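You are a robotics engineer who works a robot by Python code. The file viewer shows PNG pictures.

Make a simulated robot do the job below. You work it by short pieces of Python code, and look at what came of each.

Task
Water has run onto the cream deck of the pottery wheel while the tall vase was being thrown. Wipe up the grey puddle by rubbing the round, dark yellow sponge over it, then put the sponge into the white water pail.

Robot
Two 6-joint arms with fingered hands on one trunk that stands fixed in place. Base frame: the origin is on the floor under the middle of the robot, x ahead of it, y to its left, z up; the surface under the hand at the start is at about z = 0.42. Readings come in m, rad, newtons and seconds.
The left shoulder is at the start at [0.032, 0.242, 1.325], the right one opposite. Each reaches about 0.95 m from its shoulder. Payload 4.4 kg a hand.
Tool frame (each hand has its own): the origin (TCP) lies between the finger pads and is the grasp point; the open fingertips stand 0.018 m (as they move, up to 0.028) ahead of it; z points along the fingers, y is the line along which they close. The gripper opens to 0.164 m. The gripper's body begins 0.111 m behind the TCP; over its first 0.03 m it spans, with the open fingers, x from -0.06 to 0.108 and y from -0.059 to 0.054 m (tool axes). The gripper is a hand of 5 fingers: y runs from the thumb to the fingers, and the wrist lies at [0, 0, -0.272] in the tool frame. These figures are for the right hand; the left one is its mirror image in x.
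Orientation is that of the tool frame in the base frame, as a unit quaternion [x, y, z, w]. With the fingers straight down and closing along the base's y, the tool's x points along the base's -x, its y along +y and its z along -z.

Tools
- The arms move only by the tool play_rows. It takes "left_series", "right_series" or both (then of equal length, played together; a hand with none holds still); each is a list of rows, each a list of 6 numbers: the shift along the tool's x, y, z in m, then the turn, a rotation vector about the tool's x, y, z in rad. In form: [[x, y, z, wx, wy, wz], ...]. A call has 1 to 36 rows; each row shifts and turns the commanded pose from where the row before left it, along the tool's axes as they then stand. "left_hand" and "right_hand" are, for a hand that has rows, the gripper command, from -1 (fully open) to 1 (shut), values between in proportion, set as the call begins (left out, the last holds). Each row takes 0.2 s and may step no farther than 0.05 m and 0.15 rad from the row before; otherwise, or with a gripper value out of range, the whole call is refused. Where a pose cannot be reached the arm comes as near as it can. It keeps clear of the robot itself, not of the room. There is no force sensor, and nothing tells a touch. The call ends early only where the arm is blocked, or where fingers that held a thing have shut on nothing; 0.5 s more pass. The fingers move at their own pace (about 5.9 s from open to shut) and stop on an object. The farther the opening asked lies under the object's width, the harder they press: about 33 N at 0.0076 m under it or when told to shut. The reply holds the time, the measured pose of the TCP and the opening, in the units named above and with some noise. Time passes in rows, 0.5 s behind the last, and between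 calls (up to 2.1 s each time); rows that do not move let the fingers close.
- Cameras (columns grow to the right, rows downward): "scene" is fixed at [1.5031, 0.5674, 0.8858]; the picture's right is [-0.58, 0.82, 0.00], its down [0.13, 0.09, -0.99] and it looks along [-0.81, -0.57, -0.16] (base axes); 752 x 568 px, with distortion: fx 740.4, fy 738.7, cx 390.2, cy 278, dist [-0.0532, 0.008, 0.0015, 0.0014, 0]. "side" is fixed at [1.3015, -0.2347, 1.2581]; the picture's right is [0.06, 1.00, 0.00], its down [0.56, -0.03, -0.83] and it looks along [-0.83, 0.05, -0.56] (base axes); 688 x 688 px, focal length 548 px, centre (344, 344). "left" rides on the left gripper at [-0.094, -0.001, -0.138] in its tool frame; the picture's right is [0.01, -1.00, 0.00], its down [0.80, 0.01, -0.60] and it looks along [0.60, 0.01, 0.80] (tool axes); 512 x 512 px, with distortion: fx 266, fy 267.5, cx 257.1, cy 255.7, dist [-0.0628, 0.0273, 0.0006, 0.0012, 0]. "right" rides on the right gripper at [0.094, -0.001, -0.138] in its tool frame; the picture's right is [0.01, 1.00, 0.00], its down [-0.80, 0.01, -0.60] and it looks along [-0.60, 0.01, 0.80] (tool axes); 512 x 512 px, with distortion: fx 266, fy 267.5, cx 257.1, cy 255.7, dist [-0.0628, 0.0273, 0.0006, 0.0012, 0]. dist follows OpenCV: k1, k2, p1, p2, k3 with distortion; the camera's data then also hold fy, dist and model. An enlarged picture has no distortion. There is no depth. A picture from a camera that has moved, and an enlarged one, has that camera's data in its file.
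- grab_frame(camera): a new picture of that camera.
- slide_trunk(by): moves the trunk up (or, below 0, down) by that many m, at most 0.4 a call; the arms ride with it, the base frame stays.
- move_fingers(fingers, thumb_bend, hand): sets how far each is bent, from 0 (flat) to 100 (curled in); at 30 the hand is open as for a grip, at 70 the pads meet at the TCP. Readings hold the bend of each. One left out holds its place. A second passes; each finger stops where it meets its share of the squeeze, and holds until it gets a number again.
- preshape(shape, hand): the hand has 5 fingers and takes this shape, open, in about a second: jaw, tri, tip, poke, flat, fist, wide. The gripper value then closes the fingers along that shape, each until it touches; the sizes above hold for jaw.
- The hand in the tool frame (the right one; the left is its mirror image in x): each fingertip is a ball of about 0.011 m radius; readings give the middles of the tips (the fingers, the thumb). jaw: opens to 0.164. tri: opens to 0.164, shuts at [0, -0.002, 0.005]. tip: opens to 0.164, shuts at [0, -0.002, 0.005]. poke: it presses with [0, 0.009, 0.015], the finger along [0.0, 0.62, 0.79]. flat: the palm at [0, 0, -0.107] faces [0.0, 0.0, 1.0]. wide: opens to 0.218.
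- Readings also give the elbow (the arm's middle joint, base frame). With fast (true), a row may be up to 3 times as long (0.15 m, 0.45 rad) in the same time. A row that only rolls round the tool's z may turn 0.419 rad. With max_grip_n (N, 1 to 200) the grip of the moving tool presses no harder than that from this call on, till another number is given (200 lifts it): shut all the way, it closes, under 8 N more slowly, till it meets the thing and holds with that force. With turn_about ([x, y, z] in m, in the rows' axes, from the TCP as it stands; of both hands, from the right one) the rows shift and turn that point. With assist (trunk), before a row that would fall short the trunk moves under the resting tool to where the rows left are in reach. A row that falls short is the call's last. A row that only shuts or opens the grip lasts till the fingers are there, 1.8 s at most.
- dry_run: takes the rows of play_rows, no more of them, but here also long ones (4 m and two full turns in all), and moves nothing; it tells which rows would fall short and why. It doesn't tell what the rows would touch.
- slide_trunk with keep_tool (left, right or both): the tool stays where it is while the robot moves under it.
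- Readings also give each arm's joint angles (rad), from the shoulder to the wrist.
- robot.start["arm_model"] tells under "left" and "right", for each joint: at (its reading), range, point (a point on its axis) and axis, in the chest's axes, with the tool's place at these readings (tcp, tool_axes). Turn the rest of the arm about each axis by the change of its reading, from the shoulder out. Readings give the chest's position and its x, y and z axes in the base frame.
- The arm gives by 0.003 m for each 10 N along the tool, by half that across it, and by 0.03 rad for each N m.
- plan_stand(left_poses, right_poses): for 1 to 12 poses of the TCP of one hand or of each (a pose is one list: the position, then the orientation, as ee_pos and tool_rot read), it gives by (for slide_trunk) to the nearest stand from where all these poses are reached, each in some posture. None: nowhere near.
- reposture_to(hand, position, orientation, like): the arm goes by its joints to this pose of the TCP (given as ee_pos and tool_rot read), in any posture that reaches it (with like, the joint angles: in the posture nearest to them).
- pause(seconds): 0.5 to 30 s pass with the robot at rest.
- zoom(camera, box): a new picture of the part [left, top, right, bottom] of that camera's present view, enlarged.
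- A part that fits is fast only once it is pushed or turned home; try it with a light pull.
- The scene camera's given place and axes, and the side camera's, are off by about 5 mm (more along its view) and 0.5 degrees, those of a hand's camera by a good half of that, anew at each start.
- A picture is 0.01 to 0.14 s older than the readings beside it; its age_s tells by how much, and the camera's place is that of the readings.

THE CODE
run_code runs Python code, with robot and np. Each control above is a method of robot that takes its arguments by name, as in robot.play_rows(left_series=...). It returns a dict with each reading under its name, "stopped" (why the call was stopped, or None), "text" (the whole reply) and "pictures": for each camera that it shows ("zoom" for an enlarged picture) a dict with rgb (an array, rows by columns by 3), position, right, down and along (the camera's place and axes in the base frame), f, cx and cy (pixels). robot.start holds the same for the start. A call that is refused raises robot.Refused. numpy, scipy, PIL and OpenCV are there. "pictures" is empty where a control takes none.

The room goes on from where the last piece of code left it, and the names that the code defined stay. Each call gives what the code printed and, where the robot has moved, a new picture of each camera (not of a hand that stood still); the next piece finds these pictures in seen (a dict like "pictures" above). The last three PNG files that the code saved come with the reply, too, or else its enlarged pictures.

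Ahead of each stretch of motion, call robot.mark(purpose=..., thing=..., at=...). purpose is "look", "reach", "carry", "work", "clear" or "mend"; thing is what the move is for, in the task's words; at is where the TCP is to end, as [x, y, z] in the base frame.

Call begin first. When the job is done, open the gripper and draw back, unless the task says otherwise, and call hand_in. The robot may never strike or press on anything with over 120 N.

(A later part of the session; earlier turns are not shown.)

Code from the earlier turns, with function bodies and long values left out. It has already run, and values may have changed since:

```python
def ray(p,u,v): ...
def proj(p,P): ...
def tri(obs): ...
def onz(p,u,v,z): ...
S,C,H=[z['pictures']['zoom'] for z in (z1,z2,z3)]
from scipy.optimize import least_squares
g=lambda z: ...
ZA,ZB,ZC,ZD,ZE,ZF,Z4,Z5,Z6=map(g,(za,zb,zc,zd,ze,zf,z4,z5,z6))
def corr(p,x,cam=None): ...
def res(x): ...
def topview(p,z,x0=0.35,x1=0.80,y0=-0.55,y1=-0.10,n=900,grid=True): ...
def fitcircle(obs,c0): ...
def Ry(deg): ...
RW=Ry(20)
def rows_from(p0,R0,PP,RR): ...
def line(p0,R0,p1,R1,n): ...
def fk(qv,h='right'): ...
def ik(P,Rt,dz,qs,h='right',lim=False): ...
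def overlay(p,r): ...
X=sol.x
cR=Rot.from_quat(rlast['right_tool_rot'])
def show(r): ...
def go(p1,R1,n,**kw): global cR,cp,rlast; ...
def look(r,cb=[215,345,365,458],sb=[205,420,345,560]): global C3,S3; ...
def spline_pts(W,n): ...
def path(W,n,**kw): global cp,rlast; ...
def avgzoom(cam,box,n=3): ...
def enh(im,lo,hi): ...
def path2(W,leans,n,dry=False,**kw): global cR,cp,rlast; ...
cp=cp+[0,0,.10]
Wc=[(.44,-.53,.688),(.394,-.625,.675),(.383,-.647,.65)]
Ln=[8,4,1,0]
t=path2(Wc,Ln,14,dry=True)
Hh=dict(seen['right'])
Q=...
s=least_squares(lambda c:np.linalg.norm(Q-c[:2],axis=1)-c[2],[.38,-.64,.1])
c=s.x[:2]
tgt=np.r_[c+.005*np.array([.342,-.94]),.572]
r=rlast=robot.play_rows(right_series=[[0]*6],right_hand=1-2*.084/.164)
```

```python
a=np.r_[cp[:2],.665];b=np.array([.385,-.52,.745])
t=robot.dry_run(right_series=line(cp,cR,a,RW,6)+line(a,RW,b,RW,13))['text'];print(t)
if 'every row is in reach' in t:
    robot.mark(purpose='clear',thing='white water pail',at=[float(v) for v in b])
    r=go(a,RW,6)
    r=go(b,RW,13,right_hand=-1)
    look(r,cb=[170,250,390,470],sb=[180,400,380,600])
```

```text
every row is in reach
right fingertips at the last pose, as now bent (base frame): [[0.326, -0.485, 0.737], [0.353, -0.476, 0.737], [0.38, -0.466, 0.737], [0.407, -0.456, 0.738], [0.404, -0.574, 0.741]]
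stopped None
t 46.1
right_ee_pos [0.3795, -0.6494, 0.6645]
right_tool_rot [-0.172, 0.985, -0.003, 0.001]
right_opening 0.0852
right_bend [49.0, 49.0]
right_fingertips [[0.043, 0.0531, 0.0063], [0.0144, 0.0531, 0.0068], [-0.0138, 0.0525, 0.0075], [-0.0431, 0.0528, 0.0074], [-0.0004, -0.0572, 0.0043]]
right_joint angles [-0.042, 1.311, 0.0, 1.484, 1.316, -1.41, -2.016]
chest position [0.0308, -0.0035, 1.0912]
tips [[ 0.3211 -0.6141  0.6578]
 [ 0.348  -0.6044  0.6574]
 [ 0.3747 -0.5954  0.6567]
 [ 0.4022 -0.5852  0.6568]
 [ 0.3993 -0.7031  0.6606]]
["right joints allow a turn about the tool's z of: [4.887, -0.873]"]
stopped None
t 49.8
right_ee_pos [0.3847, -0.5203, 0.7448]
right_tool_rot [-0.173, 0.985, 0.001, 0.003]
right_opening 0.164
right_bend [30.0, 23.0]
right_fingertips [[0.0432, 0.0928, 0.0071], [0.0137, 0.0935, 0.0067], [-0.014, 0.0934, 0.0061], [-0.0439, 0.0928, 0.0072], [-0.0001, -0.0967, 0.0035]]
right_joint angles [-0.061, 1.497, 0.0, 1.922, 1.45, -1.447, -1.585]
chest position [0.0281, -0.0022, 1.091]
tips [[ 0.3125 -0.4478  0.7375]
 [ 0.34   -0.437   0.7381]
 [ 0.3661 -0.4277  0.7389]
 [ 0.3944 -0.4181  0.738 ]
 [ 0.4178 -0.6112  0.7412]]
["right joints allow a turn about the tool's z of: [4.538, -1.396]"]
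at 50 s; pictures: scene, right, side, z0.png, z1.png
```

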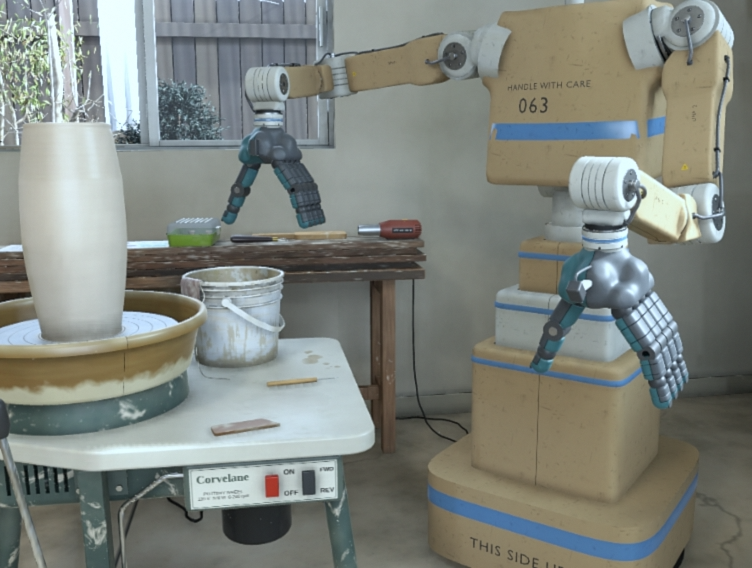

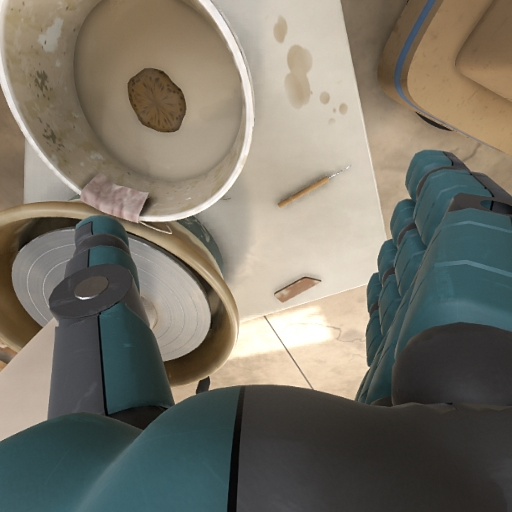

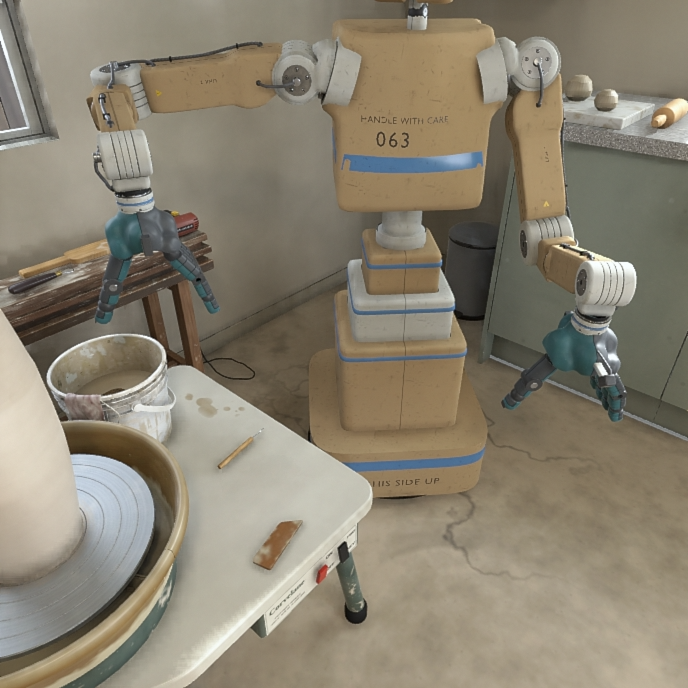

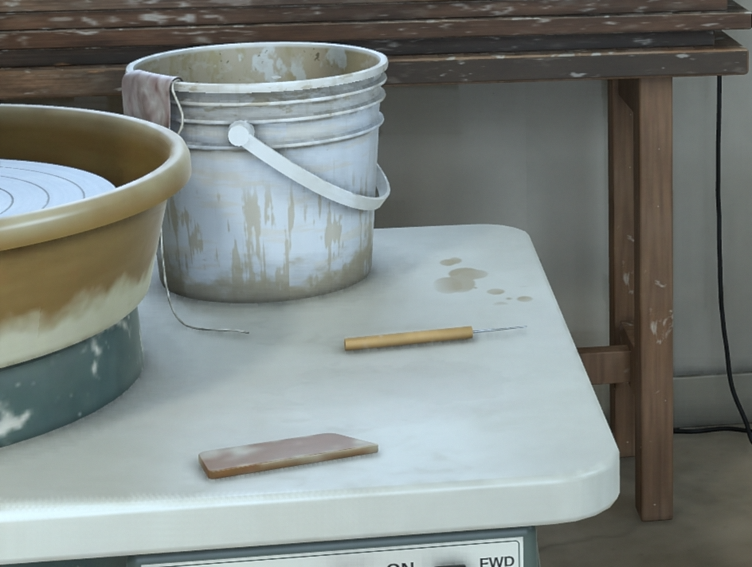

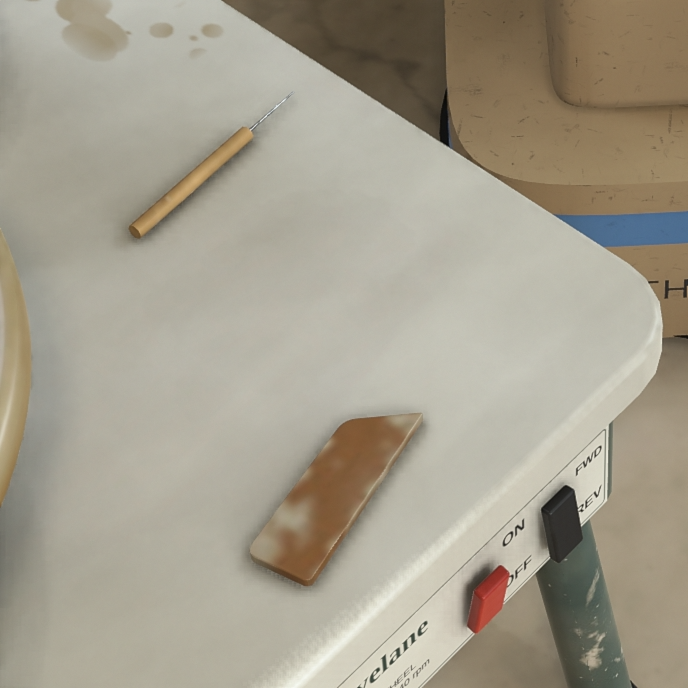

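Request:
hand_in()

```text
Handed in.
```

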